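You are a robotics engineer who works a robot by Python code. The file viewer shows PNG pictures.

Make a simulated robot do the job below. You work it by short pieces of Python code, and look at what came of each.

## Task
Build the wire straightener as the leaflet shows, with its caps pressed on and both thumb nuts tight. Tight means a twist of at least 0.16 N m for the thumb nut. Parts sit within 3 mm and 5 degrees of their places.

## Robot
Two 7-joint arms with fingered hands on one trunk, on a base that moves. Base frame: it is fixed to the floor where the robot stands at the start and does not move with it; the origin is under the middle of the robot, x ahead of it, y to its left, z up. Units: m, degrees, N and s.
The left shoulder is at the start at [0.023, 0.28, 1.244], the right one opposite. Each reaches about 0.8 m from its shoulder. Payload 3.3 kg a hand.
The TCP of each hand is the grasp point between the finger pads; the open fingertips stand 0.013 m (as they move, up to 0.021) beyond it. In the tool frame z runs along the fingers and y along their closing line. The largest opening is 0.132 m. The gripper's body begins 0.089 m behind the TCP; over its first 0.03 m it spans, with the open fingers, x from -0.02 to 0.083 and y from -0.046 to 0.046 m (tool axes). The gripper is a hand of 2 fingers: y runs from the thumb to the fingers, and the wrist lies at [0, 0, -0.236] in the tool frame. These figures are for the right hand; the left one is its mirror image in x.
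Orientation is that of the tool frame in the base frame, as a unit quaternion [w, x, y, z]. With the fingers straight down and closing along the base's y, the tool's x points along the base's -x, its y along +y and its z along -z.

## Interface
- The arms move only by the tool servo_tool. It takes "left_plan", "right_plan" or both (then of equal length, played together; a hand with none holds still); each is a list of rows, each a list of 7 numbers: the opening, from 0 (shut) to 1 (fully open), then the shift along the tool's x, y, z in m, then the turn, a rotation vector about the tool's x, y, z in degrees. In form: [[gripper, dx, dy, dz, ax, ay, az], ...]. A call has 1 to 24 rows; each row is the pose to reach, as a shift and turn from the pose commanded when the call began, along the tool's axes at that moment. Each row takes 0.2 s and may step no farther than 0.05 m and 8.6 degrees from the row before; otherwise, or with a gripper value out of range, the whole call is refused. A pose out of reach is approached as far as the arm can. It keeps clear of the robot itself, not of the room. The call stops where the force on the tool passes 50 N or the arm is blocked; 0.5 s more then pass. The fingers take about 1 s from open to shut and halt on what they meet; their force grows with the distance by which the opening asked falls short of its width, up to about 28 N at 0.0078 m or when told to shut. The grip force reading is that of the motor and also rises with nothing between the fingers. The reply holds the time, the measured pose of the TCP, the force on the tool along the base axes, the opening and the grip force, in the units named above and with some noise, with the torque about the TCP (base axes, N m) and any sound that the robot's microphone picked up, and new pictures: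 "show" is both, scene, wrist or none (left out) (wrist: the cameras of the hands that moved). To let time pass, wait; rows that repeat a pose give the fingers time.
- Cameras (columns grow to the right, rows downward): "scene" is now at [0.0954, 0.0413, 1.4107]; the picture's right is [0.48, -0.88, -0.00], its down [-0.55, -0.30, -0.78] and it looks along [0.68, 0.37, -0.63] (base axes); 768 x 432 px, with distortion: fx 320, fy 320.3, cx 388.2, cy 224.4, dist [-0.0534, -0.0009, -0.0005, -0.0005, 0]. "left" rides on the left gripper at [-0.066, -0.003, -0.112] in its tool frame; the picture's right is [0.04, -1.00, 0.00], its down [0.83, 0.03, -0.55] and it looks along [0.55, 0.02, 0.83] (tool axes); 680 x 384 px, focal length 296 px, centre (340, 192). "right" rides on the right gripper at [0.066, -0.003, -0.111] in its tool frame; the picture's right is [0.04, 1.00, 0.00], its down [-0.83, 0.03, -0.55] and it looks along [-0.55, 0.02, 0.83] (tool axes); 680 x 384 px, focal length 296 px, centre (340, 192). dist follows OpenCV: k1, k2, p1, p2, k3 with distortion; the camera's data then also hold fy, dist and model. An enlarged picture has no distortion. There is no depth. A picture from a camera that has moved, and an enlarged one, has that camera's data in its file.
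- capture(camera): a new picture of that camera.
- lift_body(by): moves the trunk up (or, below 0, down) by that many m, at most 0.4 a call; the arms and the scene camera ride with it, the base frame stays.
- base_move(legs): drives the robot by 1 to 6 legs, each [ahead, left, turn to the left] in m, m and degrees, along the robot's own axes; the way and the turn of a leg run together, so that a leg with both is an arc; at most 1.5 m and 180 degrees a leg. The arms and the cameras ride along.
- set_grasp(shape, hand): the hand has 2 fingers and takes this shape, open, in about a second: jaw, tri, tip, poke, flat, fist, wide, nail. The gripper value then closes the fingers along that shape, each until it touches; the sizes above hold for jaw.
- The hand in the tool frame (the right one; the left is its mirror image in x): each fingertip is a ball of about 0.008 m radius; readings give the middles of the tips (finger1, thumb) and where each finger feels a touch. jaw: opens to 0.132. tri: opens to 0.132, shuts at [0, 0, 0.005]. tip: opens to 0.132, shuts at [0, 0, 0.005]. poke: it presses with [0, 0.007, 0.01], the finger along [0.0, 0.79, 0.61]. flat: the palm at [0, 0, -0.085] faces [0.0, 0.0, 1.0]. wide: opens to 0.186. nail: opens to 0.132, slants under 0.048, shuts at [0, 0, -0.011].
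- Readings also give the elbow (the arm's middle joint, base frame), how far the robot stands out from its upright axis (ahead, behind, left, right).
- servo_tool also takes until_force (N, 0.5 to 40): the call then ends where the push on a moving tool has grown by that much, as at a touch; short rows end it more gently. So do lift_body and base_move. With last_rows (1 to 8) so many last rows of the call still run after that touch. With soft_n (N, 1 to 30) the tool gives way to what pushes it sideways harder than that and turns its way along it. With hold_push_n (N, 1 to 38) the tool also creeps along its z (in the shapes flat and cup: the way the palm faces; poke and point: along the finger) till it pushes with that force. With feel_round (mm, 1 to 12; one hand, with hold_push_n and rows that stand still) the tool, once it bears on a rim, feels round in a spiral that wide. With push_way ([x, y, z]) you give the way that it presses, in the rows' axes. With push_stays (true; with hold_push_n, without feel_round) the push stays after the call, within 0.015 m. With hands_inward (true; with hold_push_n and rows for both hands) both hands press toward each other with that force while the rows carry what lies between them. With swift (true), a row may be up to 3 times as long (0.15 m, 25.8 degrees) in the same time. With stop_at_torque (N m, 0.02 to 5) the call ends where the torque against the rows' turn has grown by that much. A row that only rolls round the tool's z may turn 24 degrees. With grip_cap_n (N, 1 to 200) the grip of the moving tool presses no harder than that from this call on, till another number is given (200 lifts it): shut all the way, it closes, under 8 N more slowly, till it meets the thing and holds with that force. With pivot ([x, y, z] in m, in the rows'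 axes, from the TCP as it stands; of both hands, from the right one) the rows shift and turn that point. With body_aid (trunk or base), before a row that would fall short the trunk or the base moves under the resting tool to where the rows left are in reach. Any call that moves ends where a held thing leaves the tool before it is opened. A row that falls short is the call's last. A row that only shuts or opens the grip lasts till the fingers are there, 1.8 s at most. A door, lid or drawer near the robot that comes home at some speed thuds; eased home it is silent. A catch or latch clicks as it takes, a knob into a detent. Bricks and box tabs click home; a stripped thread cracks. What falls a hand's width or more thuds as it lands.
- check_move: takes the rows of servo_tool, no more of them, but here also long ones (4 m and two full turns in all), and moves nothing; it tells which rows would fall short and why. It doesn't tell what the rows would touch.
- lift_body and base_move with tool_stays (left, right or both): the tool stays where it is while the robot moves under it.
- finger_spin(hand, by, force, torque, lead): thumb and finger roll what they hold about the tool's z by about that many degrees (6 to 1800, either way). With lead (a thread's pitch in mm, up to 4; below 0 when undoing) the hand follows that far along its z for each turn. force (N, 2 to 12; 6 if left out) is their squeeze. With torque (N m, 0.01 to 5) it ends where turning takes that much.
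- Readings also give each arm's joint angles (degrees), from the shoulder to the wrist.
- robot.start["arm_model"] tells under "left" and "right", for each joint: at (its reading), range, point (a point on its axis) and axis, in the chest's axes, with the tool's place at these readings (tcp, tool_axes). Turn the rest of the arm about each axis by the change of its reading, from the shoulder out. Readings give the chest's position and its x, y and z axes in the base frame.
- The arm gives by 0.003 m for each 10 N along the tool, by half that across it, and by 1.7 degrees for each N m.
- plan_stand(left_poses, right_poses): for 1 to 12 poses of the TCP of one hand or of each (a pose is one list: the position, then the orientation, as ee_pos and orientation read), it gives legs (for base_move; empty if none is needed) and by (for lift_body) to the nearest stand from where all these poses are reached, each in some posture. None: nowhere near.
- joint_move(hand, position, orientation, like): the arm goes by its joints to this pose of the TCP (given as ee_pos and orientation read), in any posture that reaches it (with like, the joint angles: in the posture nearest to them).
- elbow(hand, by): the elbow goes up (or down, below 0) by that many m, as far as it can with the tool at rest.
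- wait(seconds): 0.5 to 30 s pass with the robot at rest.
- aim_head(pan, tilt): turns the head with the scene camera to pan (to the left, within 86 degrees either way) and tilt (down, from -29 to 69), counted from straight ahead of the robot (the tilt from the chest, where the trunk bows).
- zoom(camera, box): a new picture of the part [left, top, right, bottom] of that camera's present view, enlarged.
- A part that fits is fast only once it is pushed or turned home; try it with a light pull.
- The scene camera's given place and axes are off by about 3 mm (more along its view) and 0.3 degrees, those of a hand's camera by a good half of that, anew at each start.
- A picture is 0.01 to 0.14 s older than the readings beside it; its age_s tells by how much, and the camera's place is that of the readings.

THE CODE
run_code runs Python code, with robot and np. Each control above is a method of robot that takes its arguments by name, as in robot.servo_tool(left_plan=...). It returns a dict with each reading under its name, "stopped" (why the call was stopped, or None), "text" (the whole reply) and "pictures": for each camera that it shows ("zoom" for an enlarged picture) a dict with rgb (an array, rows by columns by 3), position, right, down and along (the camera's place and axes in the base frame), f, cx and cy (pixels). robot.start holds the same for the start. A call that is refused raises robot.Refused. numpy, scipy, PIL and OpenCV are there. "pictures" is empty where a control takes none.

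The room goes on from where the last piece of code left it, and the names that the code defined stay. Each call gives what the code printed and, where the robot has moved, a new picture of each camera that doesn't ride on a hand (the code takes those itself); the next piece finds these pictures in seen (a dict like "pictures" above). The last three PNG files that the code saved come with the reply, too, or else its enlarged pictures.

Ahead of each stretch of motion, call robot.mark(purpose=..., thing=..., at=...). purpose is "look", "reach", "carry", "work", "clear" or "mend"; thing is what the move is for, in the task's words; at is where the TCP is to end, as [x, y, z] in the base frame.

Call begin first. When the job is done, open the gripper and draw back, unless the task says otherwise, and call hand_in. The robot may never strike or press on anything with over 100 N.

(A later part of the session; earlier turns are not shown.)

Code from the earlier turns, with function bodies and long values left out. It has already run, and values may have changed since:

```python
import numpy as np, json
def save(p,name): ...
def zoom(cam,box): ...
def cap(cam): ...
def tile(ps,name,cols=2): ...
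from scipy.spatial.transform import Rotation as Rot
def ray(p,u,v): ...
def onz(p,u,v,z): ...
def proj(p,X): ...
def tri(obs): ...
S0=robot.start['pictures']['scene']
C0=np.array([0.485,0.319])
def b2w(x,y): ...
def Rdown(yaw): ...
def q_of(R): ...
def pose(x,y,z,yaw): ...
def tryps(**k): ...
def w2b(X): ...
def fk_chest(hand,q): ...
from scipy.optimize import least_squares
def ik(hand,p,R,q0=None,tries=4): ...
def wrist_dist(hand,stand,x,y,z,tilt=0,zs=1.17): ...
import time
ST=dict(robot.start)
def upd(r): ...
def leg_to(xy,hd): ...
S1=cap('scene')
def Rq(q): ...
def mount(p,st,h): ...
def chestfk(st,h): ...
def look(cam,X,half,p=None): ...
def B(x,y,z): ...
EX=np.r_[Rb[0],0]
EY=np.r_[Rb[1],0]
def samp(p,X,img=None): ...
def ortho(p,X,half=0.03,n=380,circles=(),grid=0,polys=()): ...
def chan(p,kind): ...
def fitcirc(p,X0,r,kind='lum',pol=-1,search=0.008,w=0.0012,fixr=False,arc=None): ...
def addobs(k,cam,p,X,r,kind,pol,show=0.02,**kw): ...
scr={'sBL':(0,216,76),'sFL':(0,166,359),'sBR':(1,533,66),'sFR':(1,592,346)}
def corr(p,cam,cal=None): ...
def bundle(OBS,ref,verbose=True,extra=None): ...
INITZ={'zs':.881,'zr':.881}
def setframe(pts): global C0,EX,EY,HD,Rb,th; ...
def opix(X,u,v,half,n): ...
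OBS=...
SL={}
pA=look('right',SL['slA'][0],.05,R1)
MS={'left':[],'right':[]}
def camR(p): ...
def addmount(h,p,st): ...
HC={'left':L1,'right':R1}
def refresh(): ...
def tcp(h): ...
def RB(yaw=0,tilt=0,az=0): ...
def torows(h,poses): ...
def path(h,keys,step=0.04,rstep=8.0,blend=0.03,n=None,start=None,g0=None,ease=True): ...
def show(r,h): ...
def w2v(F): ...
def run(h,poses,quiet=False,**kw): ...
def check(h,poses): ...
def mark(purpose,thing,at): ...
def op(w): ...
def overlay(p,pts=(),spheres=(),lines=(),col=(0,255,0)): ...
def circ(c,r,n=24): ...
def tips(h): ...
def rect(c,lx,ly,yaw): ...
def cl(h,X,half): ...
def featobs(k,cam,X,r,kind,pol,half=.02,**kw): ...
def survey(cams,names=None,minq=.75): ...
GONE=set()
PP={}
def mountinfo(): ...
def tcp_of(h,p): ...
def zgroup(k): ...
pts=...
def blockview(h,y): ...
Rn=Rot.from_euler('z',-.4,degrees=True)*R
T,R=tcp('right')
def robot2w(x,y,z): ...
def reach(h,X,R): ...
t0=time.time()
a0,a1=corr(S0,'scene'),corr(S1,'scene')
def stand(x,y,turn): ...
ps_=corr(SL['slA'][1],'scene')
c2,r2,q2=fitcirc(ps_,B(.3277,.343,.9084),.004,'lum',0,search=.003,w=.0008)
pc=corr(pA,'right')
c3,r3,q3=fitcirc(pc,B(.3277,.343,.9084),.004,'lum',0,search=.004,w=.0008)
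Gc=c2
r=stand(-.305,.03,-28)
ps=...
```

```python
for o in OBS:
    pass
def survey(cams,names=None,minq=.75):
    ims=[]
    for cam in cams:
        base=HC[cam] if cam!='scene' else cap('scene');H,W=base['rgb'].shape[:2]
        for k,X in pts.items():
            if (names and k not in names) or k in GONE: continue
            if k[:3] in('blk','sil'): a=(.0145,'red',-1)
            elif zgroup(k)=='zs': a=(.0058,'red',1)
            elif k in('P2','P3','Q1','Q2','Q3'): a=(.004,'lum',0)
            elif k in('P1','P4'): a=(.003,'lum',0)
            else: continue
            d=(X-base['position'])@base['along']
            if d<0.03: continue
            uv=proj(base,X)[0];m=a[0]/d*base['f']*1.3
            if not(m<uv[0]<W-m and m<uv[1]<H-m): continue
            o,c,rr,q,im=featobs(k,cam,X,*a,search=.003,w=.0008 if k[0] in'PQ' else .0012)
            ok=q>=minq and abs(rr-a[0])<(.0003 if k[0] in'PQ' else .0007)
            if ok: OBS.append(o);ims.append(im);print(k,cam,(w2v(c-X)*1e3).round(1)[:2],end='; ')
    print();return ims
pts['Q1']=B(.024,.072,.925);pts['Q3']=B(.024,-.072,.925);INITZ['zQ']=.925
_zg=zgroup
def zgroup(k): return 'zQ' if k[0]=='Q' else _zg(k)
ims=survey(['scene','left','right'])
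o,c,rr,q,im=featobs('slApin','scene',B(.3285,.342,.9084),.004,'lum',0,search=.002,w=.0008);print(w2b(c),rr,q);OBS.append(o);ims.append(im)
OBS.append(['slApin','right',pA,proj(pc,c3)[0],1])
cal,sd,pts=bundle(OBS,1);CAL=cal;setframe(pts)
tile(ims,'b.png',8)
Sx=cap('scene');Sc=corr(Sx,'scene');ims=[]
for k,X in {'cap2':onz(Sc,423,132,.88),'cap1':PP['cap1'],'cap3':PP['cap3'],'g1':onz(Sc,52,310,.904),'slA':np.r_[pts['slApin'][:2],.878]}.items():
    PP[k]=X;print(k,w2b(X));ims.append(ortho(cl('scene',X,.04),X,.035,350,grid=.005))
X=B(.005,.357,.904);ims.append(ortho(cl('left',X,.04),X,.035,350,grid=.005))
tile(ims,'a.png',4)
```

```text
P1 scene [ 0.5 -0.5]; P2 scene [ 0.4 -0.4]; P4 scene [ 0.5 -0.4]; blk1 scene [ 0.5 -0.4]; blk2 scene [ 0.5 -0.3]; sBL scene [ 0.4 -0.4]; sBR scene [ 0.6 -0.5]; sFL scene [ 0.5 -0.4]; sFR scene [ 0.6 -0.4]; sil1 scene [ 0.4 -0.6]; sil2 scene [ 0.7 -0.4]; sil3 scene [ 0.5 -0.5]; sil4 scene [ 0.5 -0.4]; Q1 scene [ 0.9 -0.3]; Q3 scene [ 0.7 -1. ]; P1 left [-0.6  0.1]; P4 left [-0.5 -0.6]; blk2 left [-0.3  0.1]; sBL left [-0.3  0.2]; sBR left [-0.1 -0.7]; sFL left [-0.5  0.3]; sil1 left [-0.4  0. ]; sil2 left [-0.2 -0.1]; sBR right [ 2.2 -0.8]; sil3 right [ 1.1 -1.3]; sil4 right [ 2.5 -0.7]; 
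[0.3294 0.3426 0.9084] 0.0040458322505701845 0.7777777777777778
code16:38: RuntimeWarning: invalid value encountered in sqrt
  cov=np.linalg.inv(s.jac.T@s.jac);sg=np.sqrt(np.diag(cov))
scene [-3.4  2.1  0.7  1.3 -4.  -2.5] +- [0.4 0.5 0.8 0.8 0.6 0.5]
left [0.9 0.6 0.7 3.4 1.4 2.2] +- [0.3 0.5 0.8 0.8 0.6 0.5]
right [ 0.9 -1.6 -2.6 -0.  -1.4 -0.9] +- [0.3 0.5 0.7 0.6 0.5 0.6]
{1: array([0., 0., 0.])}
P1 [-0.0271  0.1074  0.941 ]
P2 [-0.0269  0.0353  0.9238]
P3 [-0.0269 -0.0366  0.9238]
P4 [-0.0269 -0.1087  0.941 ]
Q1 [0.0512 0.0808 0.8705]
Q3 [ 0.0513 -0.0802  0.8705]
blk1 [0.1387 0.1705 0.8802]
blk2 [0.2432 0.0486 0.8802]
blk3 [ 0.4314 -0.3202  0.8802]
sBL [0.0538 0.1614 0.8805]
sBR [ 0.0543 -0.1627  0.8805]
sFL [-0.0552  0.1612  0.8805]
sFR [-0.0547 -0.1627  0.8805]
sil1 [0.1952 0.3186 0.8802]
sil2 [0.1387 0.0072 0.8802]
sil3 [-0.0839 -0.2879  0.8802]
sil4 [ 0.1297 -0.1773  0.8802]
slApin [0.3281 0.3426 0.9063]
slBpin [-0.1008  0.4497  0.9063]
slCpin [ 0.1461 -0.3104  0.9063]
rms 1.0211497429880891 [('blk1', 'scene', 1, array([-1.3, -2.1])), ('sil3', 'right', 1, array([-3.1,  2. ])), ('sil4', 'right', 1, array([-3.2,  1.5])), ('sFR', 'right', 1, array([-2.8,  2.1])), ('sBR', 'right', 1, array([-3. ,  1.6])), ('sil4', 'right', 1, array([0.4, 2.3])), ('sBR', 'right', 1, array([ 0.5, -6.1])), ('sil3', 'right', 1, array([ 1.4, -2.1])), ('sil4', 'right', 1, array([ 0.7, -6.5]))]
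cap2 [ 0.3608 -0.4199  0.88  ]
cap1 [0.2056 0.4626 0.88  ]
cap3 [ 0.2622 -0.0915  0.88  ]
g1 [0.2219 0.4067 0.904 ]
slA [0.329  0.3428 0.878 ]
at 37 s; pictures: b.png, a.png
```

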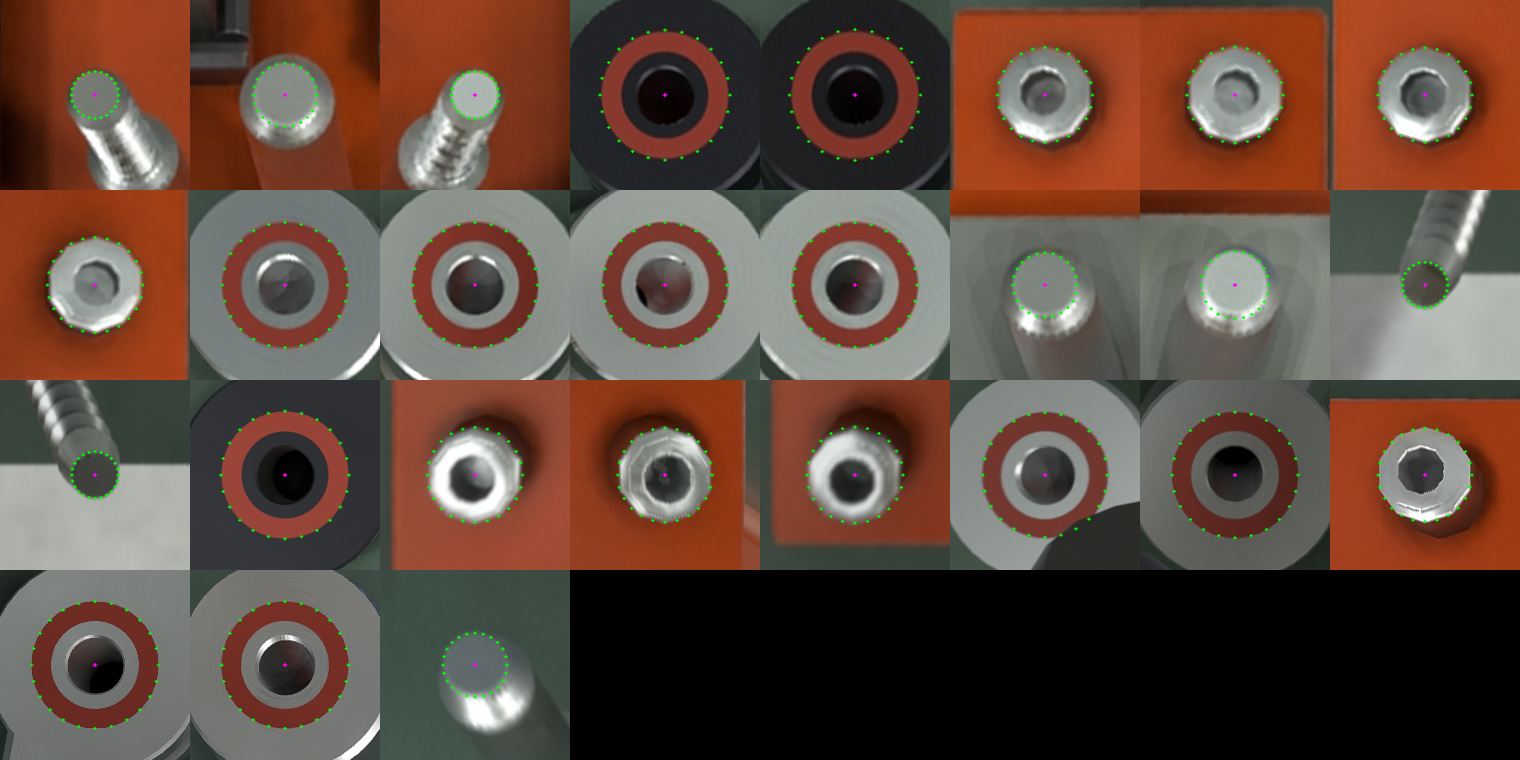

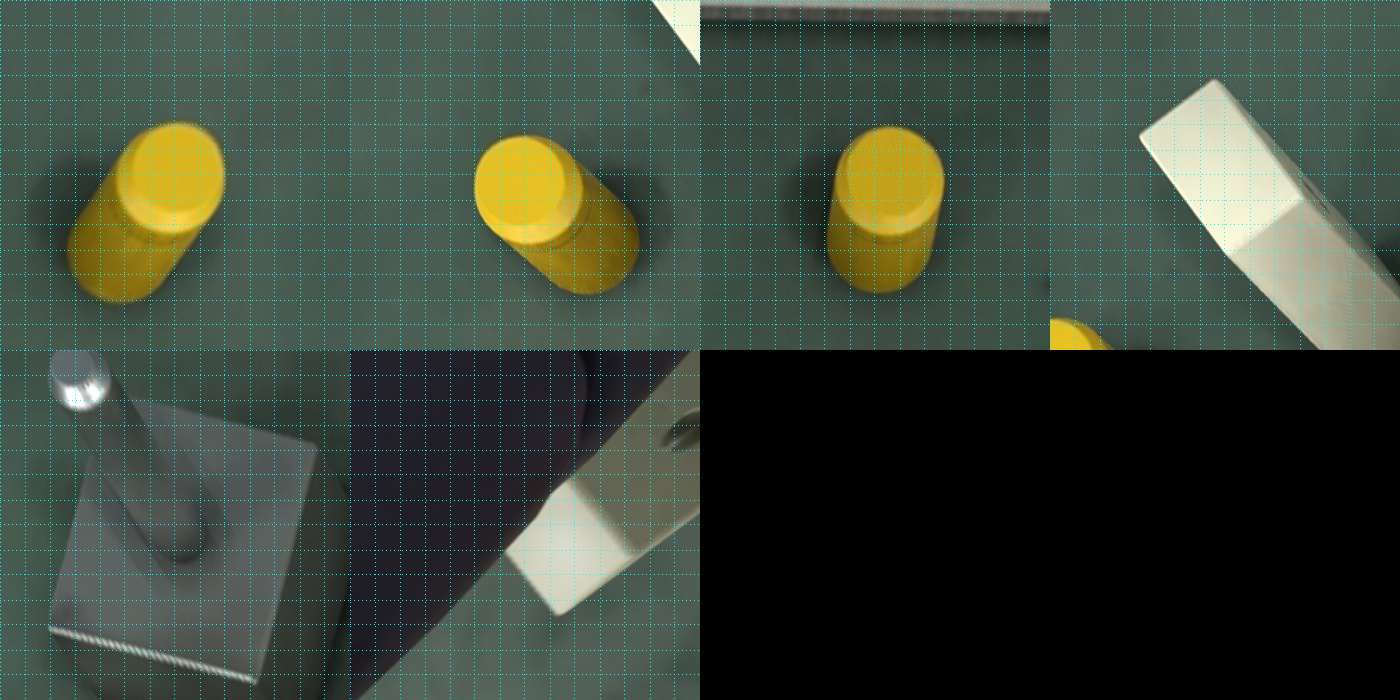

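```python
for h in('left','right'):
    p=cap(h);print(h,(p['position']-HC[h]['position'])*1e3,p['age_s'])
def bundle(OBS,ref=1,verbose=True):
    names=sorted({o[0] for o in OBS});zg=sorted({zgroup(k) for k in names})
    key=lambda o:(o[1],)+tuple(np.round(o[2]['position'],5));shots=sorted({key(o) for o in OBS});si={s:i for i,s in enumerate(shots)}
    zz={g:INITZ.get(g,0.881) for g in zg};x0=[np.zeros(18),np.zeros(3*len(shots))]
    for k in names:
        o=[o for o in OBS if o[0]==k][-1];x0.append(onz(o[2],*o[3],zz[zgroup(k)])[:2])
    x0.append([zz[g] for g in zg]);x0=np.concatenate(x0);n1=18+3*len(shots);n2=n1+2*len(names)
    ci=np.array([('scene','left','right').index(o[1]) for o in OBS]);sh=np.array([si[key(o)] for o in OBS]);pi=np.array([names.index(o[0]) for o in OBS]);zi=np.array([zg.index(zgroup(o[0])) for o in OBS])
    Ms=np.array([camR(o[2]).as_matrix() for o in OBS]);Ps=np.array([o[2]['position'] for o in OBS]);fs=np.array([o[2]['f'] for o in OBS])
    dc=np.array([M.T@ray(o[2],*o[3])[1] for M,o in zip(Ms,OBS)])
    ssig=np.array([.0004 if s[0]=='scene' else .0007 for s in shots])
    def f(x):
        cal=x[:18].reshape(3,6);so=x[18:n1].reshape(-1,3);X=np.c_[x[n1:n2].reshape(-1,2)[pi],x[n2:][zi]]
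        v=np.einsum('nji,nj->ni',Ms,X-Ps-so[sh])-cal[ci,:3];v=Rot.from_rotvec(cal[ci,3:]).inv().apply(v);L=np.linalg.norm(v,axis=1)
        e=np.cross(v,dc)/np.hypot(.0002,.4*L/fs)[:,None]
        return np.r_[e.ravel(),cal[0]/[.002,.002,.004,.003,.003,.003],(cal[1:]/[.0012,.0012,.0022,.002,.002,.002]).ravel(),(so/ssig[:,None]).ravel(),(x[n2:]-x0[n2:])/.003]
    s=least_squares(f,x0,x_scale=1e-3,loss='soft_l1',f_scale=2);x=s.x
    cal={c:x[6*i:6*i+6] for i,c in enumerate(('scene','left','right'))};pts={k:np.r_[x[n1+2*i:n1+2*i+2],x[n2+zg.index(zgroup(k))]] for i,k in enumerate(names)}
    if verbose:
        for c in cal:print(c,(cal[c]*1e3).round(1))
        print({s[0][0]+str(i):(x[18+3*i:21+3*i]*1e3).round(1).tolist() for i,s in enumerate(shots)})
        print({k:w2b(v).round(4).tolist() for k,v in pts.items()});print('rms',np.sqrt(np.mean(s.fun[:3*len(OBS)]**2)))
    return cal,None,pts
cal,sd,pts=bundle(OBS);CAL=cal;setframe(pts);print(C0,HD)
refresh()
Gc=pts['slApin']
ps=path('left',[(B(.25,.325,.985),RB(-14.5),op(.04)),(Gc+[0,0,.05],None,None),(Gc+[0,0,.018],None,op(.036))])
r=run('left',ps)
o,c,rr,q,im=featobs('slApin','left',Gc,.004,'lum',0,search=.003,w=.0008);print(w2b(c),rr,q,w2b(Gc))
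a=cl('left',tcp('left')[0]-[0,0,.02],.035)
tile([overlay(a,pts=circ(c,rr),spheres=[(t,.008) for t in tips('left')],lines=[rect(np.r_[c[:2],.878],.05,.044,-14.5)])],'a.png')
```

```text
left [0. 0. 0.] 0.02
right [0. 0. 0.] 0.037
scene [-3.4  0.8  0.3  1.2 -3.8 -1.7]
left [ 0.7 -0.  -0.6  2.2  0.4  2.5]
right [ 0.3 -0.3 -2.3  0.9 -0.7 -0.3]
{'l0': [-0.5, 0.1, 0.1], 'l1': [0.0, 0.1, 0.0], 'l2': [0.5, -0.3, 0.4], 'l3': [0.0, -0.3, -0.4], 'l4': [0.3, 0.1, -0.2], 'r5': [0.9, -0.7, 0.2], 'r6': [-0.2, -0.1, 0.0], 'r7': [0.1, -0.0, 0.3], 'r8': [-1.2, 0.4, -0.8], 'r9': [-0.0, 0.1, 0.3], 's10': [-0.1, 0.3, -0.0], 's11': [0.2, -0.1, 0.0], 's12': [0.1, -0.1, -0.0], 's13': [-0.2, 0.1, -0.0]}
{'P1': [-0.0255, 0.1081, 0.9416], 'P2': [-0.0254, 0.036, 0.9245], 'P3': [-0.0256, -0.0362, 0.9245], 'P4': [-0.0257, -0.1083, 0.9416], 'Q1': [0.0249, 0.0719, 0.925], 'Q3': [0.0246, -0.0727, 0.925], 'blk1': [0.1407, 0.1709, 0.8808], 'blk2': [0.2451, 0.0486, 0.8808], 'blk3': [0.4321, -0.3204, 0.8808], 'sBL': [0.0556, 0.162, 0.8811], 'sBR': [0.0554, -0.1624, 0.8811], 'sFL': [-0.0535, 0.1621, 0.8811], 'sFR': [-0.0537, -0.1623, 0.8811], 'sil1': [0.1976, 0.3192, 0.8808], 'sil2': [0.1404, 0.0074, 0.8808], 'sil3': [-0.0835, -0.2872, 0.8808], 'sil4': [0.1309, -0.1771, 0.8808], 'slApin': [0.3305, 0.3428, 0.9071], 'slBpin': [-0.0985, 0.451, 0.9071], 'slCpin': [0.147, -0.3103, 0.9071]}
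rms 0.22418601432980492
[0.4877 0.3274] 44.54689819619134
left t 40.2 tcp [0.3298 0.3443 0.9241] yaw -14.4 lean [-0.  -0.2] F [ 0.4 -0.1  0.8] M [ 0.02 -0.02  0.03] open 0.036 gf 0.1 stop: None
    left joints allow a turn about the tool's z of: [10.0, -350.0]
[0.3285 0.3442 0.9071] 0.003780348350477953 0.6666666666666666 [0.3293 0.3432 0.9071]
at 40 s; pictures: scene, a.png
```

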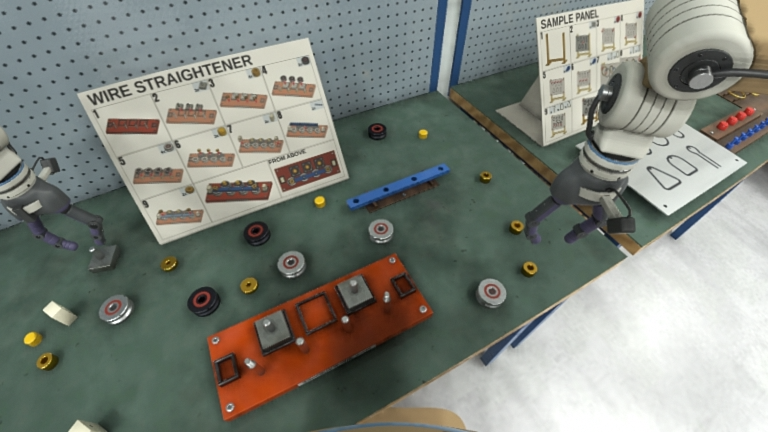

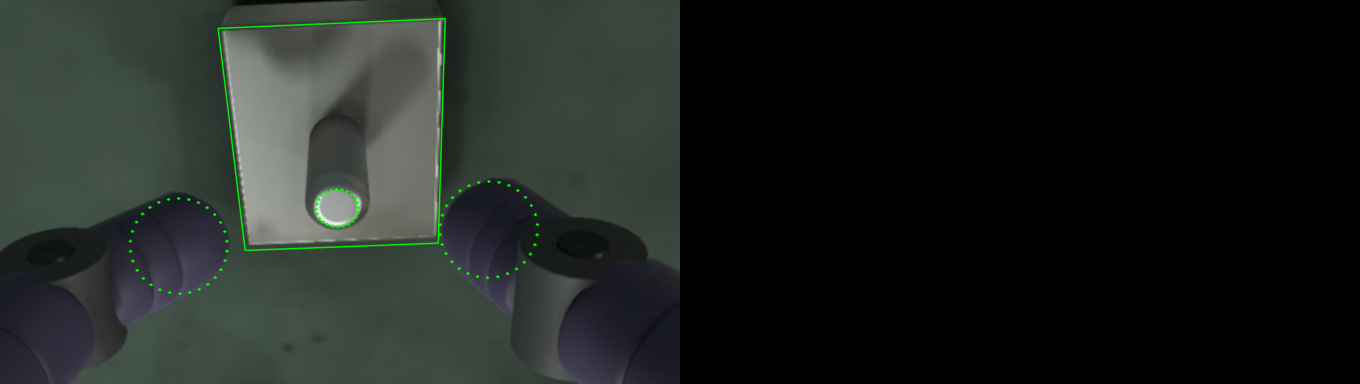

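```python
G=np.r_[c[:2]+0.0003*EX[:2],.900]
ps=path('left',[(G,RB(-14.5),op(.024))],step=.015)+[(G,RB(-14.5),0.0)]
r=run('left',ps,grip_cap_n=20)
if .005<r['left_opening']<.013:
    p0=tcp('left')[0];tg=B(.024,0,.933)
    ps=[(p0+[0,0,.006],RB(-14.5),0),(p0+[0,0,.02],RB(-14.5),0)]
    ps+=path('left',[(B(.29,.31,.955),None,0),(B(.09,.03,.955),RB(0),0),(tg+[0,0,.015],None,0),(tg,None,0)],start=ps[-1][:2],step=.038,g0=0)
    c_=check('left',ps)
    if 'every row' in c_['text']:
        mark('carry','slide block',tg-[0,0,.016])
        r=run('left',ps)
        X=blockview('left',0)
```

```text
left t 42.7 tcp [0.3286 0.3431 0.9   ] yaw -14.4 lean [ 0.  -0.2] F [-0.   0.3 -0.4] M [0.04 0.02 0.01] open 0.0094 gf 9.6 stop: None
    left_touch: [[0.0005, 0.0056, 0.0048], [0.0014, -0.0061, 0.0035]] | left joints allow a turn about the tool's z of: [10.0, -350.0]
16 rows: every row is in reach
left fingertips at the last pose, as now bent (base frame): [[0.495, 0.353, 0.928], [0.511, 0.337, 0.928]]
left t 47.1 tcp [0.0226 0.0008 0.9304] yaw -0.4 lean [0.1 0.4] F [ 0.6 -0.3 -1. ] M [-0.03 -0.   -0.03] open 0.0086 gf 20.0 stop: None
    left_touch: [[0.0012, 0.0055, 0.0039], [0.0016, -0.0068, 0.0041]] | left joints allow a turn about the tool's z of: [130.0, -220.0]
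[0.0226 0.0008 0.9304]
[ 0.0213 -0.      0.9374] 0.003794623172756882 1.0
[0.0219 0.0006 0.9374] 0.0040248753078447035 0.8333333333333334
pin top [0.0216 0.0003 0.9379] [0.3, 0.3]
at 47 s; pictures: scene, a.png
```

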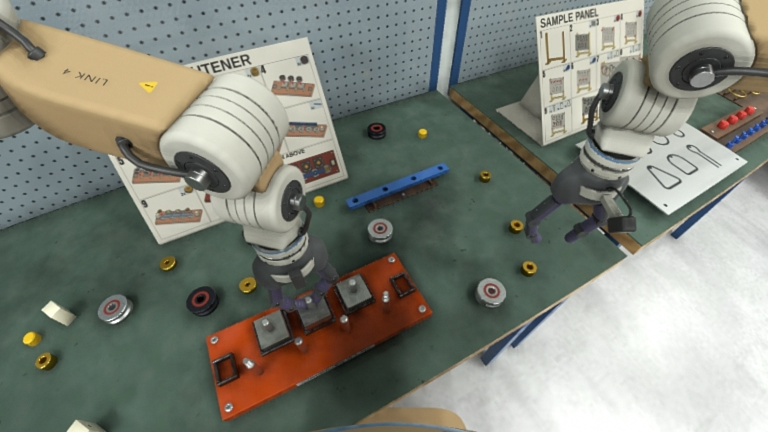

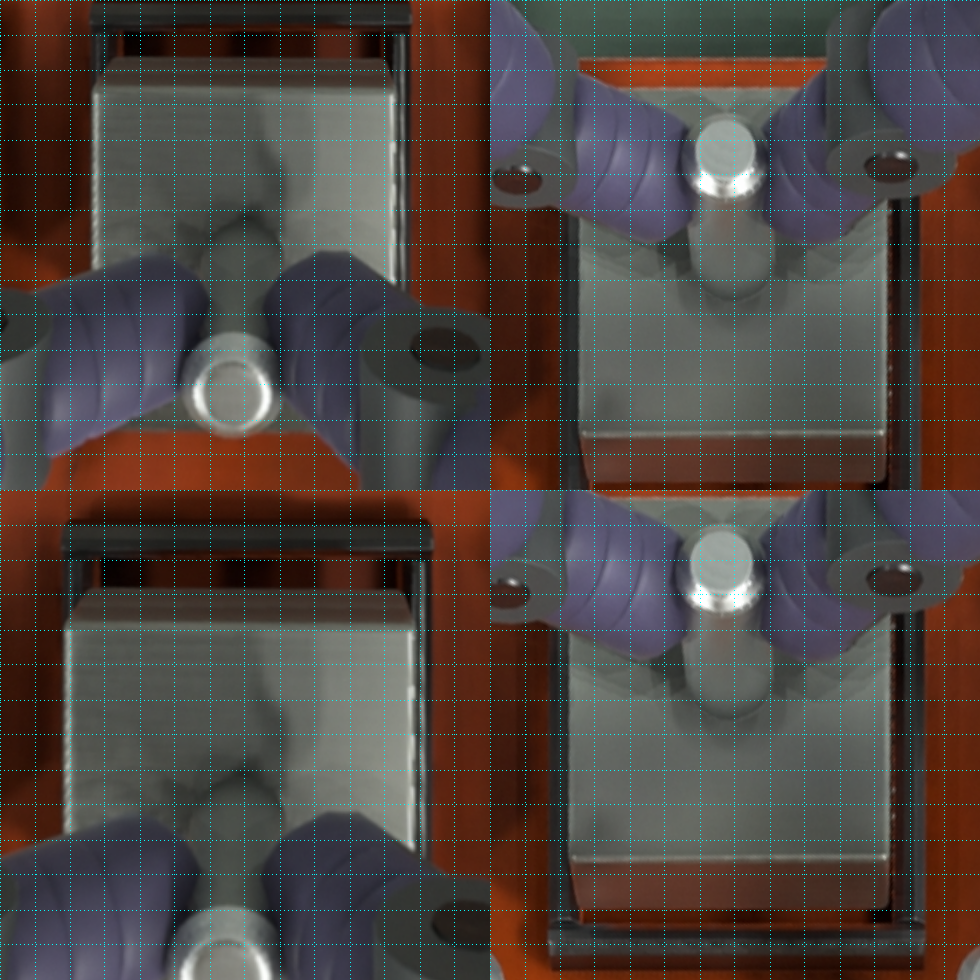

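```python
T,R=tcp('left')
T1=T+.0022*EX-.0004*EY+[0,0,-.003]
ps=[(T1,R,0)]+[(T1+[0,0,-d],R,0) for d in(.002,.005,.008,.011,.013)]
r=run('left',ps,until_force=5)
X=blockview('left',0)
```

```text
left t 48.6 tcp [0.0253 0.0018 0.9186] yaw -0.4 lean [0.1 0.5] F [ 0.3 -0.7  2.3] M [ 0.   -0.03  0.01] open 0.0086 gf 19.9 stop: None
    left_touch: [[0.0008, 0.0056, 0.0042], [0.0018, -0.0057, 0.004]] | left joints allow a turn about the tool's z of: [130.0, -220.0]
[0.0253 0.0018 0.9186]
[0.0235 0.001  0.9256] 0.003833095032623934 0.8472222222222222
[0.0228 0.0001 0.9256] 0.004010871503363735 0.7916666666666666
pin top [0.0231 0.0005 0.925 ] [0.4, 0.4]
at 49 s; pictures: scene, a.png
```

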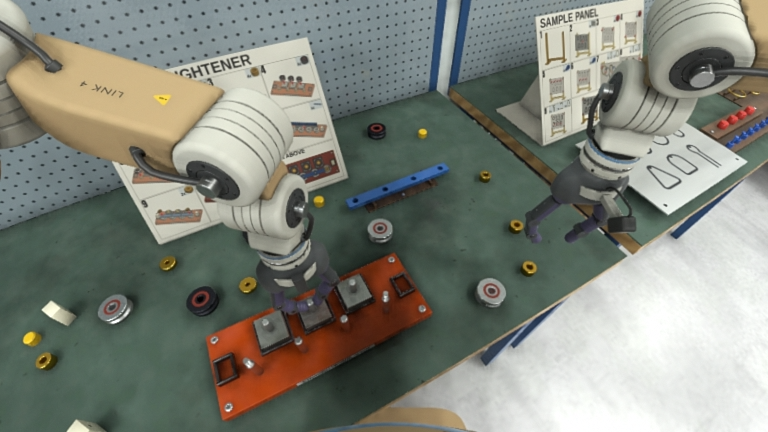

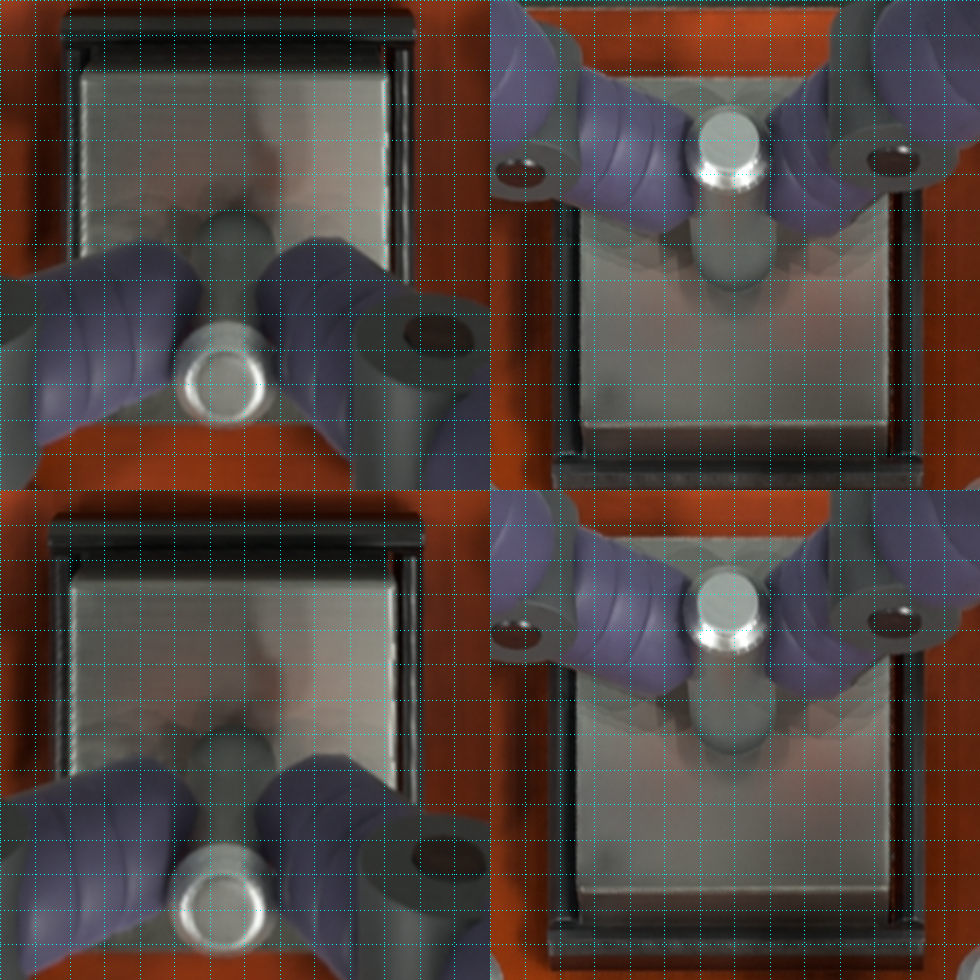

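```python
def tcp(h):
    p,R=tcp_of(h,HC[h]);q=np.array(ST[h+'_ee_pos']);Rr=Rq(ST[h+'_orientation'])
    return (p+q)/2,Rot.concatenate([R,Rr]).mean()
T,R=tcp('left')
mark('clear','slide block',B(.05,.05,.99))
ps=[(T,R,op(.028))]+path('left',[(T+[0,0,.045],None,op(.035)),(B(.06,.06,.99),RB(5),op(.045))],g0=op(.028))
r=run('left',ps)
# spacers from the scene camera
for k in('sp1','sp2','sp3','sp4'):
    o,c,rr,q,im=featobs(k,'scene',np.r_[PP[k][:2],.8785],.0128,'r',-1,half=.03,search=.004);PP[k]=c;print(k,w2b(c),rr,q)
mark('reach','spacer',PP['sp1'])
r=stand(-.332,.03,2)
ps=path('left',[(PP['sp1']+[0,0,.065],RB(30),op(.05)),(PP['sp1']+[0,0,.028],None,op(.048))])
c_=check('left',ps+[(PP['sp1'],RB(30),.3)])
if 'every row' in c_['text'] and not r['stopped']:
    r=run('left',ps)
    o,c,rr,q,im=featobs('sp1','left',PP['sp1'],.0128,'r',-1,half=.03,search=.004);print(w2b(c),rr,q)
    o2,c2,rr2,q2,im2=featobs('sp1','left',PP['sp1'],.0068,'r',1,half=.03,search=.004);print(w2b(c2),rr2,q2)
    tile([HC['left'],im,im2],'a.png',2)
```

```text
left t 51.6 tcp [0.0605 0.0607 0.9868] yaw 5.2 lean [ 0.  -0.2] F [0.1 0.9 0.4] M [ 0.01  0.01 -0.01] open 0.0465 gf 0.2 stop: None
    left joints allow a turn about the tool's z of: [120.0, -220.0]
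sp1 [0.1491 0.435  0.8785] 0.012920428678567077 0.8333333333333334
sp2 [ 0.1551 -0.465   0.8785] 0.012915827822459426 0.8611111111111112
sp3 [ 0.0075 -0.4282  0.8785] 0.01288268613638243 0.6944444444444444
sp4 [-0.08   -0.3823  0.8785] 0.012769531184867662 0.5972222222222222
stand [-0.33    0.0296] 1.8 t 53.3 None
10 rows: every row is in reach
left fingertips at the last pose, as now bent (base frame): [[0.262, 0.749, 0.874], [0.32, 0.733, 0.875]]
left t 56.2 tcp [0.1491 0.4323 0.907 ] yaw 30.0 lean [0.3 0.1] F [-0.7  0.7 -0.1] M [-0.01 -0.06 -0.01] open 0.0471 gf 0.0 stop: None
    left joints allow a turn about the tool's z of: [60.0, -310.0]
[0.1494 0.4385 0.8785] 0.012712861733814048 0.9027777777777778
[0.1492 0.4383 0.8785] 0.006250599552274801 0.8888888888888888
at 56 s; pictures: scene, a.png
```

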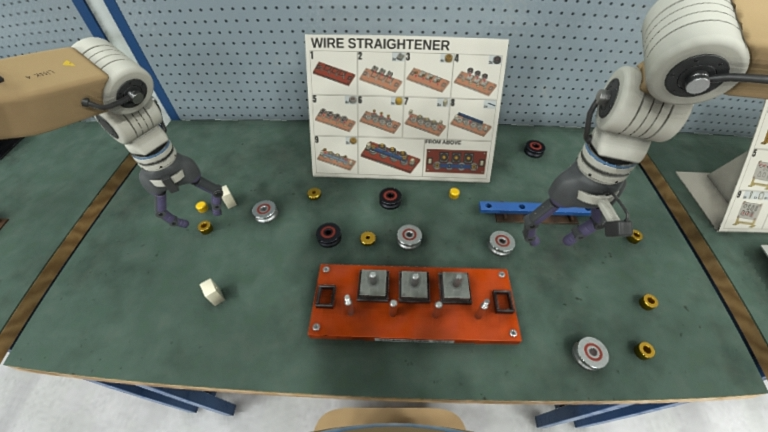

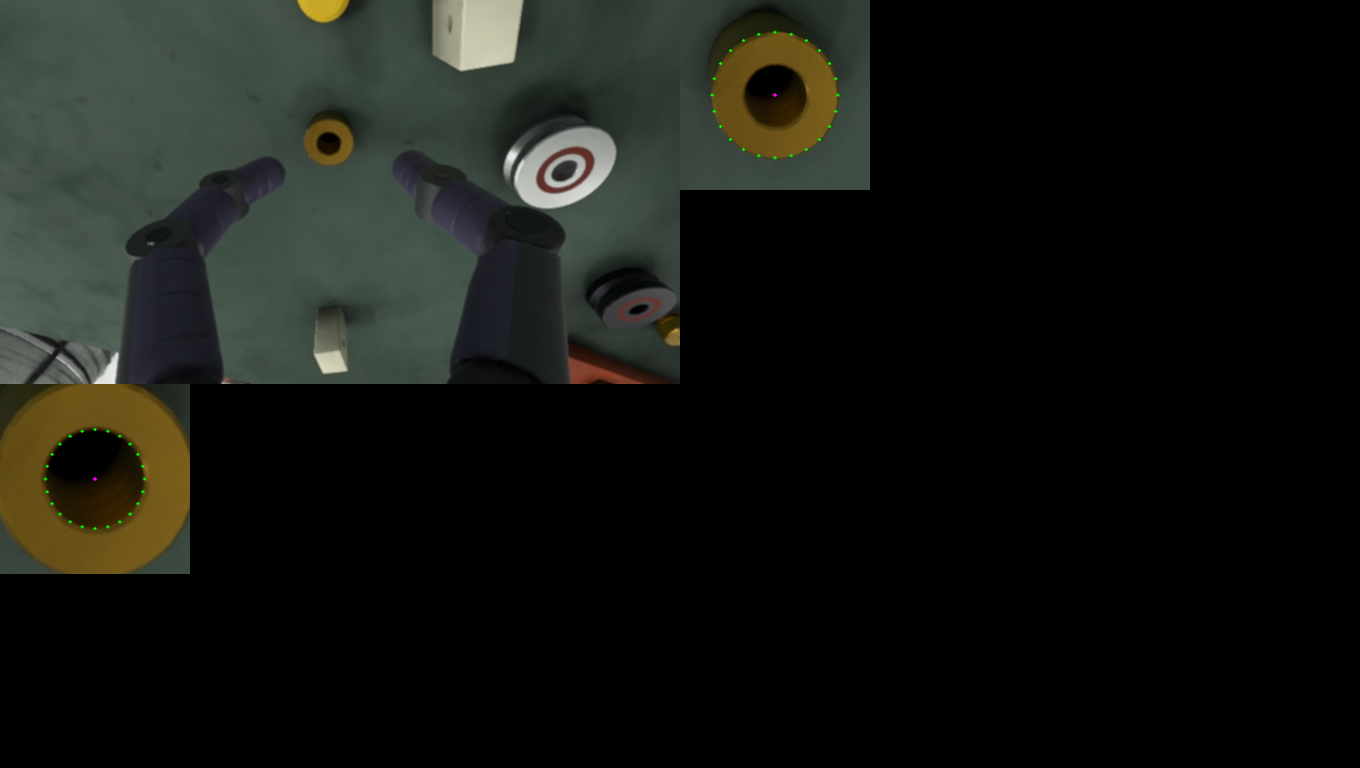

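```python
p=cap('left');print((p['position']-HC['left']['position'])*1e3);HC['left']=p
n=len(OBS);ims=survey(['scene','left','right']);NEW=OBS[n:];del OBS[n:]
for cam in('scene','left'):
    o,c,rr,q,im=featobs('sp1',cam,PP['sp1'],.0128,'r',-1,half=.03,search=.005);print(cam,w2b(c),rr,q)
print(ST['robot x, y, heading'],ST['chest position'])
tile([overlay(cl('scene',tcp('left')[0],.03),spheres=[(t,.008) for t in tips('left')]),overlay(cl('left',tcp('left')[0],.03),spheres=[(t,.008) for t in tips('left')])],'a.png')
```

```text
[0. 0. 0.]
P1 scene [-0.1  0.1]; P4 scene [-0.1  0. ]; Q3 scene [0.  0.1]; blk1 scene [0.  0.1]; blk2 scene [-0.   0.2]; sBL scene [-0.2  0. ]; sBR scene [-0.2  0.1]; sFL scene [-0.1  0. ]; sFR scene [-0.1  0.1]; sil1 scene [-0.2 -0. ]; sil2 scene [-0.   0.1]; sil3 scene [-0.1  0.1]; sil4 scene [-0.2  0.1]; blk1 left [-3.  -1.1]; sil1 left [-2.4 -0. ]; Q3 right [ 0.3 -0.8]; blk2 right [ 0.2 -0.2]; blk3 right [ 0.3 -0.3]; sBR right [ 0.1 -0.4]; sil2 right [ 0.1 -0.5]; sil4 right [ 0.  -0.4]; 
scene [0.1487 0.4354 0.8785] 0.012932836394858845 0.8194444444444444
left [0.1494 0.4385 0.8785] 0.012712732223355429 0.8888888888888888
[0.2317, 0.1171, 46.3] [0.2351, 0.1215, 1.2504]
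at 56 s; pictures: a.png
```

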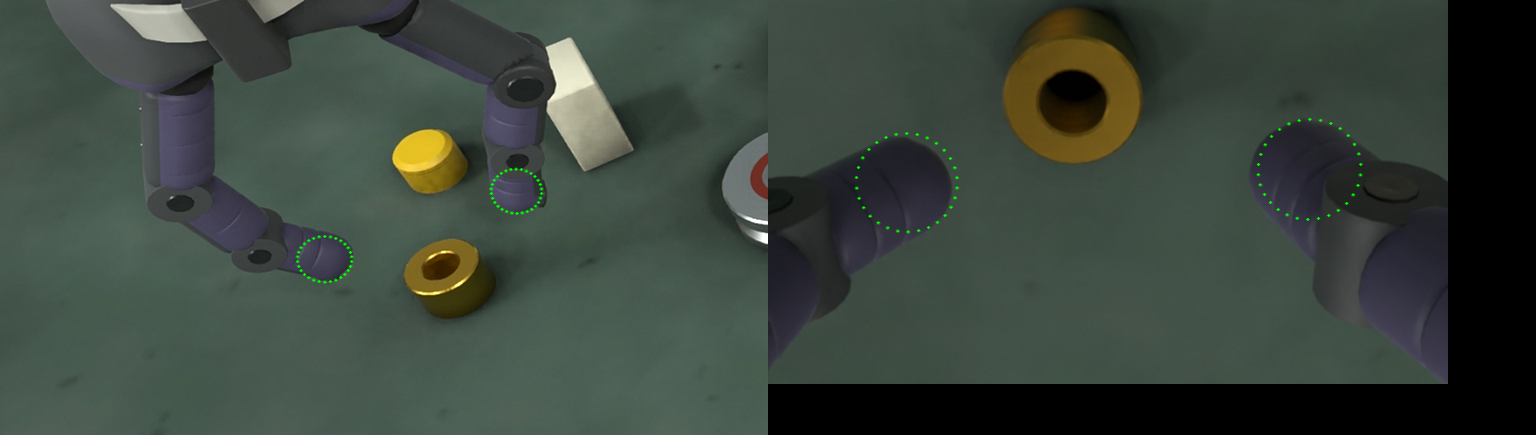

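```python
E=[]
for k,X,a in(('sp1',B(.1488,.4353,.8785),(.0128,'r',-1)),('sil1',pts['sil1'],(.0143,'red',-1)),('blk1',pts['blk1'],(.0145,'red',-1))):
    o,c,rr,q,im=featobs(k,'left',X,*a,half=.03,search=.008);print(k,w2v(c-X)*1e3,rr,q,o[2]['age_s']);E.append((X,o))
pc=corr(HC['left'],'left');print(w2b(pc['position']),tcp_of('left',HC['left'])[0]-np.array(ST['left_ee_pos']),np.degrees((tcp_of('left',HC['left'])[1]*Rq(ST['left_orientation']).inv()).as_rotvec()))
def f(x):
    res=[]
    for X,o in E:
        p=corr(o[2],'left');oo,d=ray(p,*o[3]);v=X-oo-x[:3];res+=list(np.cross(v,Rot.from_rotvec(x[3:]).apply(d))/.0002)
    return np.r_[res,x[:3]/.002,x[3:]/.01]
s=least_squares(f,np.zeros(6),x_scale=1e-3);print(w2v(s.x[:3])*1e3,np.degrees(w2v(s.x[3:])),s.fun.round(1))
mountinfo()
for h in MS: print(h,(np.array([m[0] for m in MS[h]])*1e3-np.mean([m[0] for m in MS[h]],0)*1e3).round(1).tolist())
print(chestfk(ST,'left')[0]-np.array(ST['left_ee_pos']),np.degrees((Rot.from_matrix(chestfk(ST,'left')[1])*Rq(ST['left_orientation']).inv()).as_rotvec()))
```

```text
sp1 [0.58   3.2023 0.    ] 0.012697973464821174 0.8888888888888888 0.021
sil1 [-2.3823 -0.0089  0.    ] 0.014319918826382061 1.0 0.021
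blk1 [-3.0041 -1.0737  0.    ] 0.01458678993216034 1.0 0.021
[0.2072 0.4623 1.0196] [-0.0014 -0.0005 -0.0005] [-0.0163  0.1998 -0.1489]
[ 4.2286 -3.9227 -0.4551] [0.6978 1.6587 0.448 ] [ 2.7 -0.4 -0.4 -3.6  0.8 -2.9  0.9 -0.5  1.9  2.9  0.1 -0.2 -1.2  2.9  0.8]
left 22 cam in tool [ -65.9428   -2.7482 -112.0389] sd [1.0252 0.5764 0.6885] [ 0.0408 -0.9992 -0.0005] [0.5528 0.0222 0.833 ]
right 22 cam in tool [  66.5067   -2.4777 -111.0045] sd [0.8579 0.6775 0.7862] [ 0.0409  0.9992 -0.0005] [-0.5528  0.023   0.833 ]
left [[0.6, 0.4, 0.1], [-0.1, 0.2, -1.1], [-2.3, 0.5, -0.2], [-1.5, 0.9, 0.3], [-0.5, -0.1, 0.6], [-0.3, -0.1, -0.7], [0.5, 0.3, 0.3], [0.4, 0.4, 0.4], [1.2, -0.7, 0.4], [1.3, -0.5, 0.6], [1.4, -0.5, 0.6], [1.4, -0.5, 0.6], [0.5, -1.3, -0.4], [-0.2, 0.9, -0.3], [-0.2, 0.9, -0.3], [-1.3, 0.8, -0.7], [-0.9, -0.3, 1.1], [-1.7, -0.3, -1.7], [0.4, -0.4, 0.9], [-0.3, -0.3, 0.5], [0.4, -0.0, -0.0], [1.2, -0.4, -0.9]]
right [[-1.0, 0.4, -1.2], [0.1, 0.8, -0.0], [-0.2, 0.5, 1.1], [-0.2, 0.5, 1.1], [-0.5, 0.1, -0.5], [-0.5, 0.0, -0.5], [0.4, -0.7, 1.1], [-0.2, -0.1, -1.7], [1.0, 0.5, 1.7], [-1.1, -0.0, -0.2], [-1.6, 0.4, -0.6], [0.6, 0.3, -0.3], [-0.1, -1.5, -0.3], [1.9, -1.6, 0.3], [1.9, -1.6, 0.3], [-0.5, 0.6, 0.6], [-0.5, 0.5, 0.7], [-0.2, 0.2, -0.3], [-0.3, 0.2, -0.3], [-0.2, 0.2, -0.3], [0.7, 0.1, -0.3], [0.7, 0.1, -0.2]]
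[-0.0036 -0.0019  0.0017] [0.1211 0.0656 0.0346]
at 56 s; pictures: 706_zoom.png, 707_zoom.png, 708_zoom.png
```

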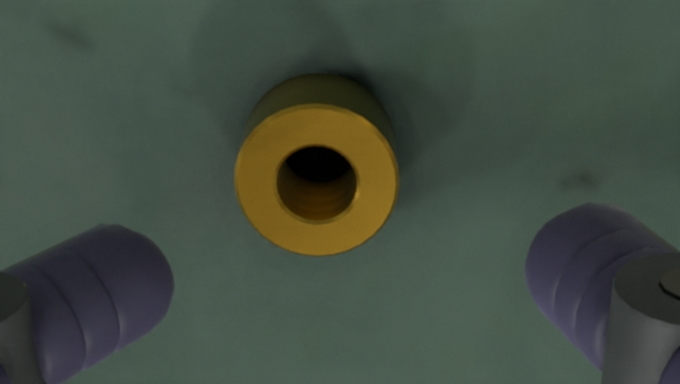

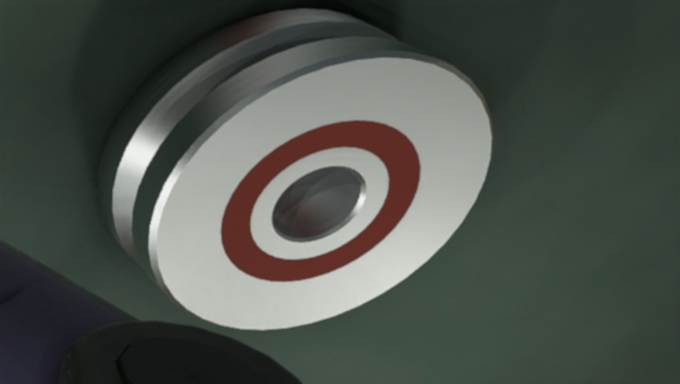

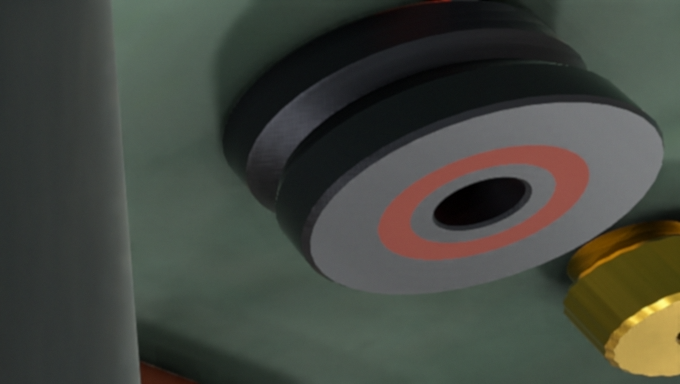

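```python
TAB=.8625;ZSP=.876
def c2a(h): return tcp(h)[0]-tcp_of(h,HC[h])[0]
for k in('sp1','sp2','sp3','sp4'):
    try:
        o,c,rr,q,im=featobs(k,'scene',np.r_[PP[k][:2],ZSP],.0128,'r',-1,half=.03,search=.005);print(k,w2b(c),rr,q)
        if q>.55:PP[k]=c
    except Exception as e: print(e)
o,c,rr,q,im=featobs('sp1','left',PP['sp1'],.0128,'r',-1,half=.03,search=.004);c=c+c2a('left');print(w2b(c),rr,q)
def grip(h,G,R,wopen,cap_n=20,step=.015):
    ps=path(h,[(G,R,op(wopen))],step=step)+[(G,R,0.0)]
    return run(h,ps,grip_cap_n=cap_n)
G=np.r_[c[:2],.8765];r=grip('left',G,RB(30),.038,15)
def held(h,dz,r,kind,pol,half=.03,search=.004,**k):
    """centre of a level circle on the held part, dz over the TCP, in tool axes"""
    T,R=tcp_of(h,HC[h]);o,c,rr,q,im=featobs('held',h,T+[0,0,dz],r,kind,pol,half=half,search=search,**k)
    off=R.inv().apply(c-T);print('held at',(off*1e3).round(1),'r',round(rr*1e3,2),'q',round(q,2));return off,rr,q,im,o[2]
off,rr,q,im,p=held('left',-.0005,.0128,'r',-1);off2,rr2,q2,im2,_=held('left',-.0005,.0064,'r',1)
tile([p,im,im2],'a.png',3) if False else tile([p,np.hstack([im,im2])],'a.png')
```

```text
sp1 [0.1505 0.4374 0.876 ] 0.012975527646729199 0.8194444444444444
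sp2 [ 0.157  -0.4672  0.876 ] 0.013039694532569162 0.6388888888888888
sp3 [ 0.0085 -0.4299  0.876 ] 0.012967295979245713 0.7916666666666666
sp4 [-0.0794 -0.3836  0.876 ] 0.012938377081428773 0.6805555555555556
[0.149  0.4377 0.8763] 0.012931271089102156 0.9027777777777778
left t 58.6 tcp [0.1492 0.4379 0.8759] yaw 30.0 lean [-0.1 -0.2] F [0.1 0.3 0.4] M [0.   0.   0.02] open 0.0228 gf 15.0 stop: None
    left_touch: [[0.0014, 0.0131, 0.0045], [-0.0013, -0.0111, 0.0042]] | left joints allow a turn about the tool's z of: [60.0, -330.0]
held at [0.  1.2 0.5] r 13.05 q 0.67
held at [0.6 1.2 0.5] r 6.86 q 0.82
at 59 s; pictures: scene, a.png
```

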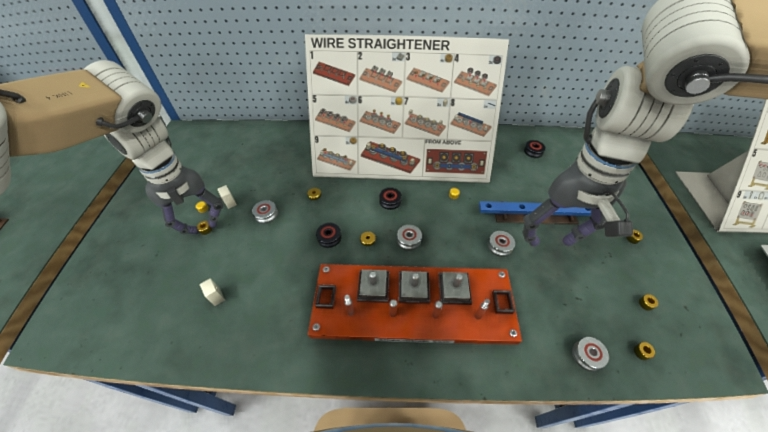

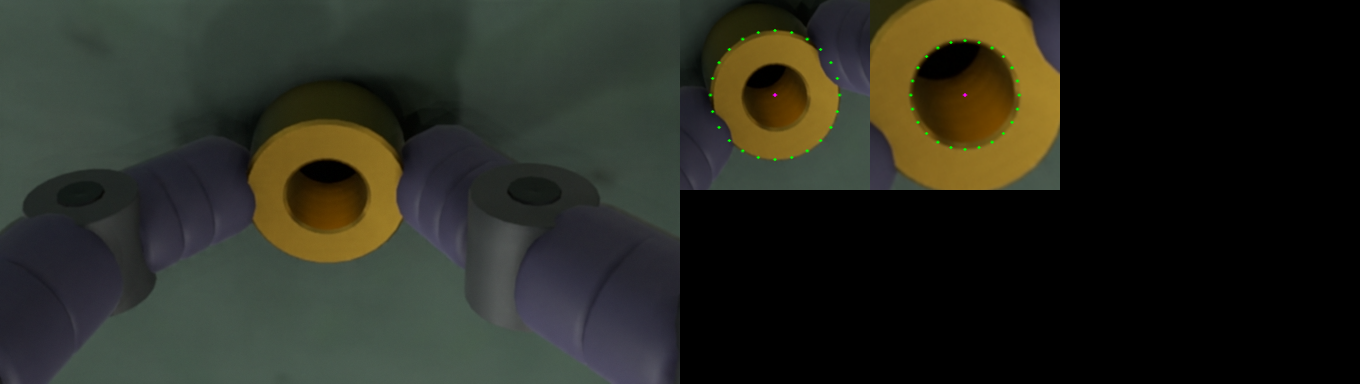

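```python
def carry(h,thing,keys,zfinal,lift=.02,step=.04):
    p0,R0_=tcp(h)
    ps=[(p0+[0,0,.007],R0_,0),(p0+[0,0,lift],R0_,0)]
    ps+=path(h,[(p,R,0) for p,R in keys],start=ps[-1][:2],step=step,g0=0)
    c=robot.check_move(**{h+'_plan':torows(h,ps[:24])})
    if 'every row' not in c['text']: print(len(ps),c['text']);return None
    mark('carry',thing,np.r_[keys[-1][0][:2],zfinal])
    return run(h,ps)
def reg(h,names=None):
    """offset of this hand picture against the known plate features (seen minus known)"""
    base=HC[h];H,W=base['rgb'].shape[:2];rows=[];rhs=[];used=[]
    for k,X in pts.items():
        if k in GONE or (names and k not in names): continue
        if k[:3] in('blk','sil'): a=(.0143,'red',-1)
        elif k in scr: a=(.0058,'red',1)
        elif k in('P2','P3','Q1','Q2','Q3'): a=(.004,'lum',0)
        elif k in('P1','P4'): a=(.003,'lum',0)
        else: continue
        v=X-base['position'];d=v@base['along']
        if d<0.03 or np.hypot(*v[:2])>2.2*abs(v[2]): continue
        uv=proj(base,X)[0];m=a[0]/d*base['f']*1.3
        if not(m<uv[0]<W-m and m<uv[1]<H-m): continue
        o,c,rr,q,im=featobs(k,h,X,*a,search=.0035,w=.0008 if k[0] in'PQ' else .0012)
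        if q<.7 or abs(rr-a[0])>(.0003 if k[0] in'PQ' else .0007): continue
        u=v/np.linalg.norm(v);M=np.eye(3)-np.outer(u,u);w=1/np.hypot(.0002,.001*np.linalg.norm(v))
        rows.append(M*w);rhs.append(M@(c-X)*w);used.append((k,(w2v(c-X)[:2]*1e3).round(1).tolist()))
    rows.append(np.eye(3)/.0007);rhs.append(-c2a(h)/.0007)
    A=np.vstack(rows);b=np.concatenate(rhs)
    s=least_squares(lambda x:A@x-b,np.zeros(3),loss='soft_l1',x_scale=1e-3)
    print('reg',(w2v(s.x)*1e3).round(1),used);return s.x
def where(h,off):
    T,R=tcp_of(h,HC[h]);return T+R.apply(off)-reg(h)
GONE|={'slApin','slBpin','slCpin'}
o,c,rr,q,im=featobs('Q2','scene',B(.024,0,.925),.004,'lum',0,search=.003,w=.0008);print(w2b(c),rr,q);pts['Q2']=c;OBS.append(o)
off=(off+off2)/2
def hoverpt(pin,R,off,z): return np.r_[(pts[pin]-R.apply(off))[:2],z]
H=hoverpt('P1',RB(100),off,.961)
r=carry('left','spacer',[(B(.13,.40,.94),RB(35)),(H+.03*EY+[0,0,.014],RB(100)),(H,None)],.894)
off,rr,q,im,p=held('left',-.0005,.0128,'r',-1);off2,rr2,q2,im2,_=held('left',-.0005,.0068,'r',1);off=(off+off2)/2
X=where('left',off);print('error',w2v(X-pts['P1'])*1e3)
tile([HC['left'],cl('scene',X,.04)],'a.png')
```

```text
[0.0227 0.0004 0.925 ] 0.004084871535925036 0.7777777777777778
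left t 62.5 tcp [-0.0251  0.1097  0.962 ] yaw 99.9 lean [-0.2  0.1] F [ 0.5 -0.2 -1.2] M [0.01 0.01 0.01] open 0.0225 gf 15.2 stop: None
    left_touch: [[0.002, 0.0138, 0.0028], [-0.0013, -0.0113, 0.0046]] | left joints allow a turn about the tool's z of: [200.0, -150.0]
held at [0.2 1.2 0.5] r 13.02 q 0.58
held at [0.6 1.2 0.5] r 6.93 q 0.79
reg [0.6 0.4 0.3] [('P4', [0.6, -0.5]), ('Q3', [1.1, 0.1]), ('blk1', [0.5, 0.5]), ('blk2', [1.0, 0.4]), ('sBL', [0.5, 0.4]), ('sBR', [0.9, -0.5]), ('sFL', [0.5, 0.3]), ('sFR', [0.6, -0.5]), ('sil4', [1.2, -0.7]), ('Q2', [0.9, 0.3])]
error [-0.1707  0.1339 19.8424]
at 63 s; pictures: scene, a.png
```

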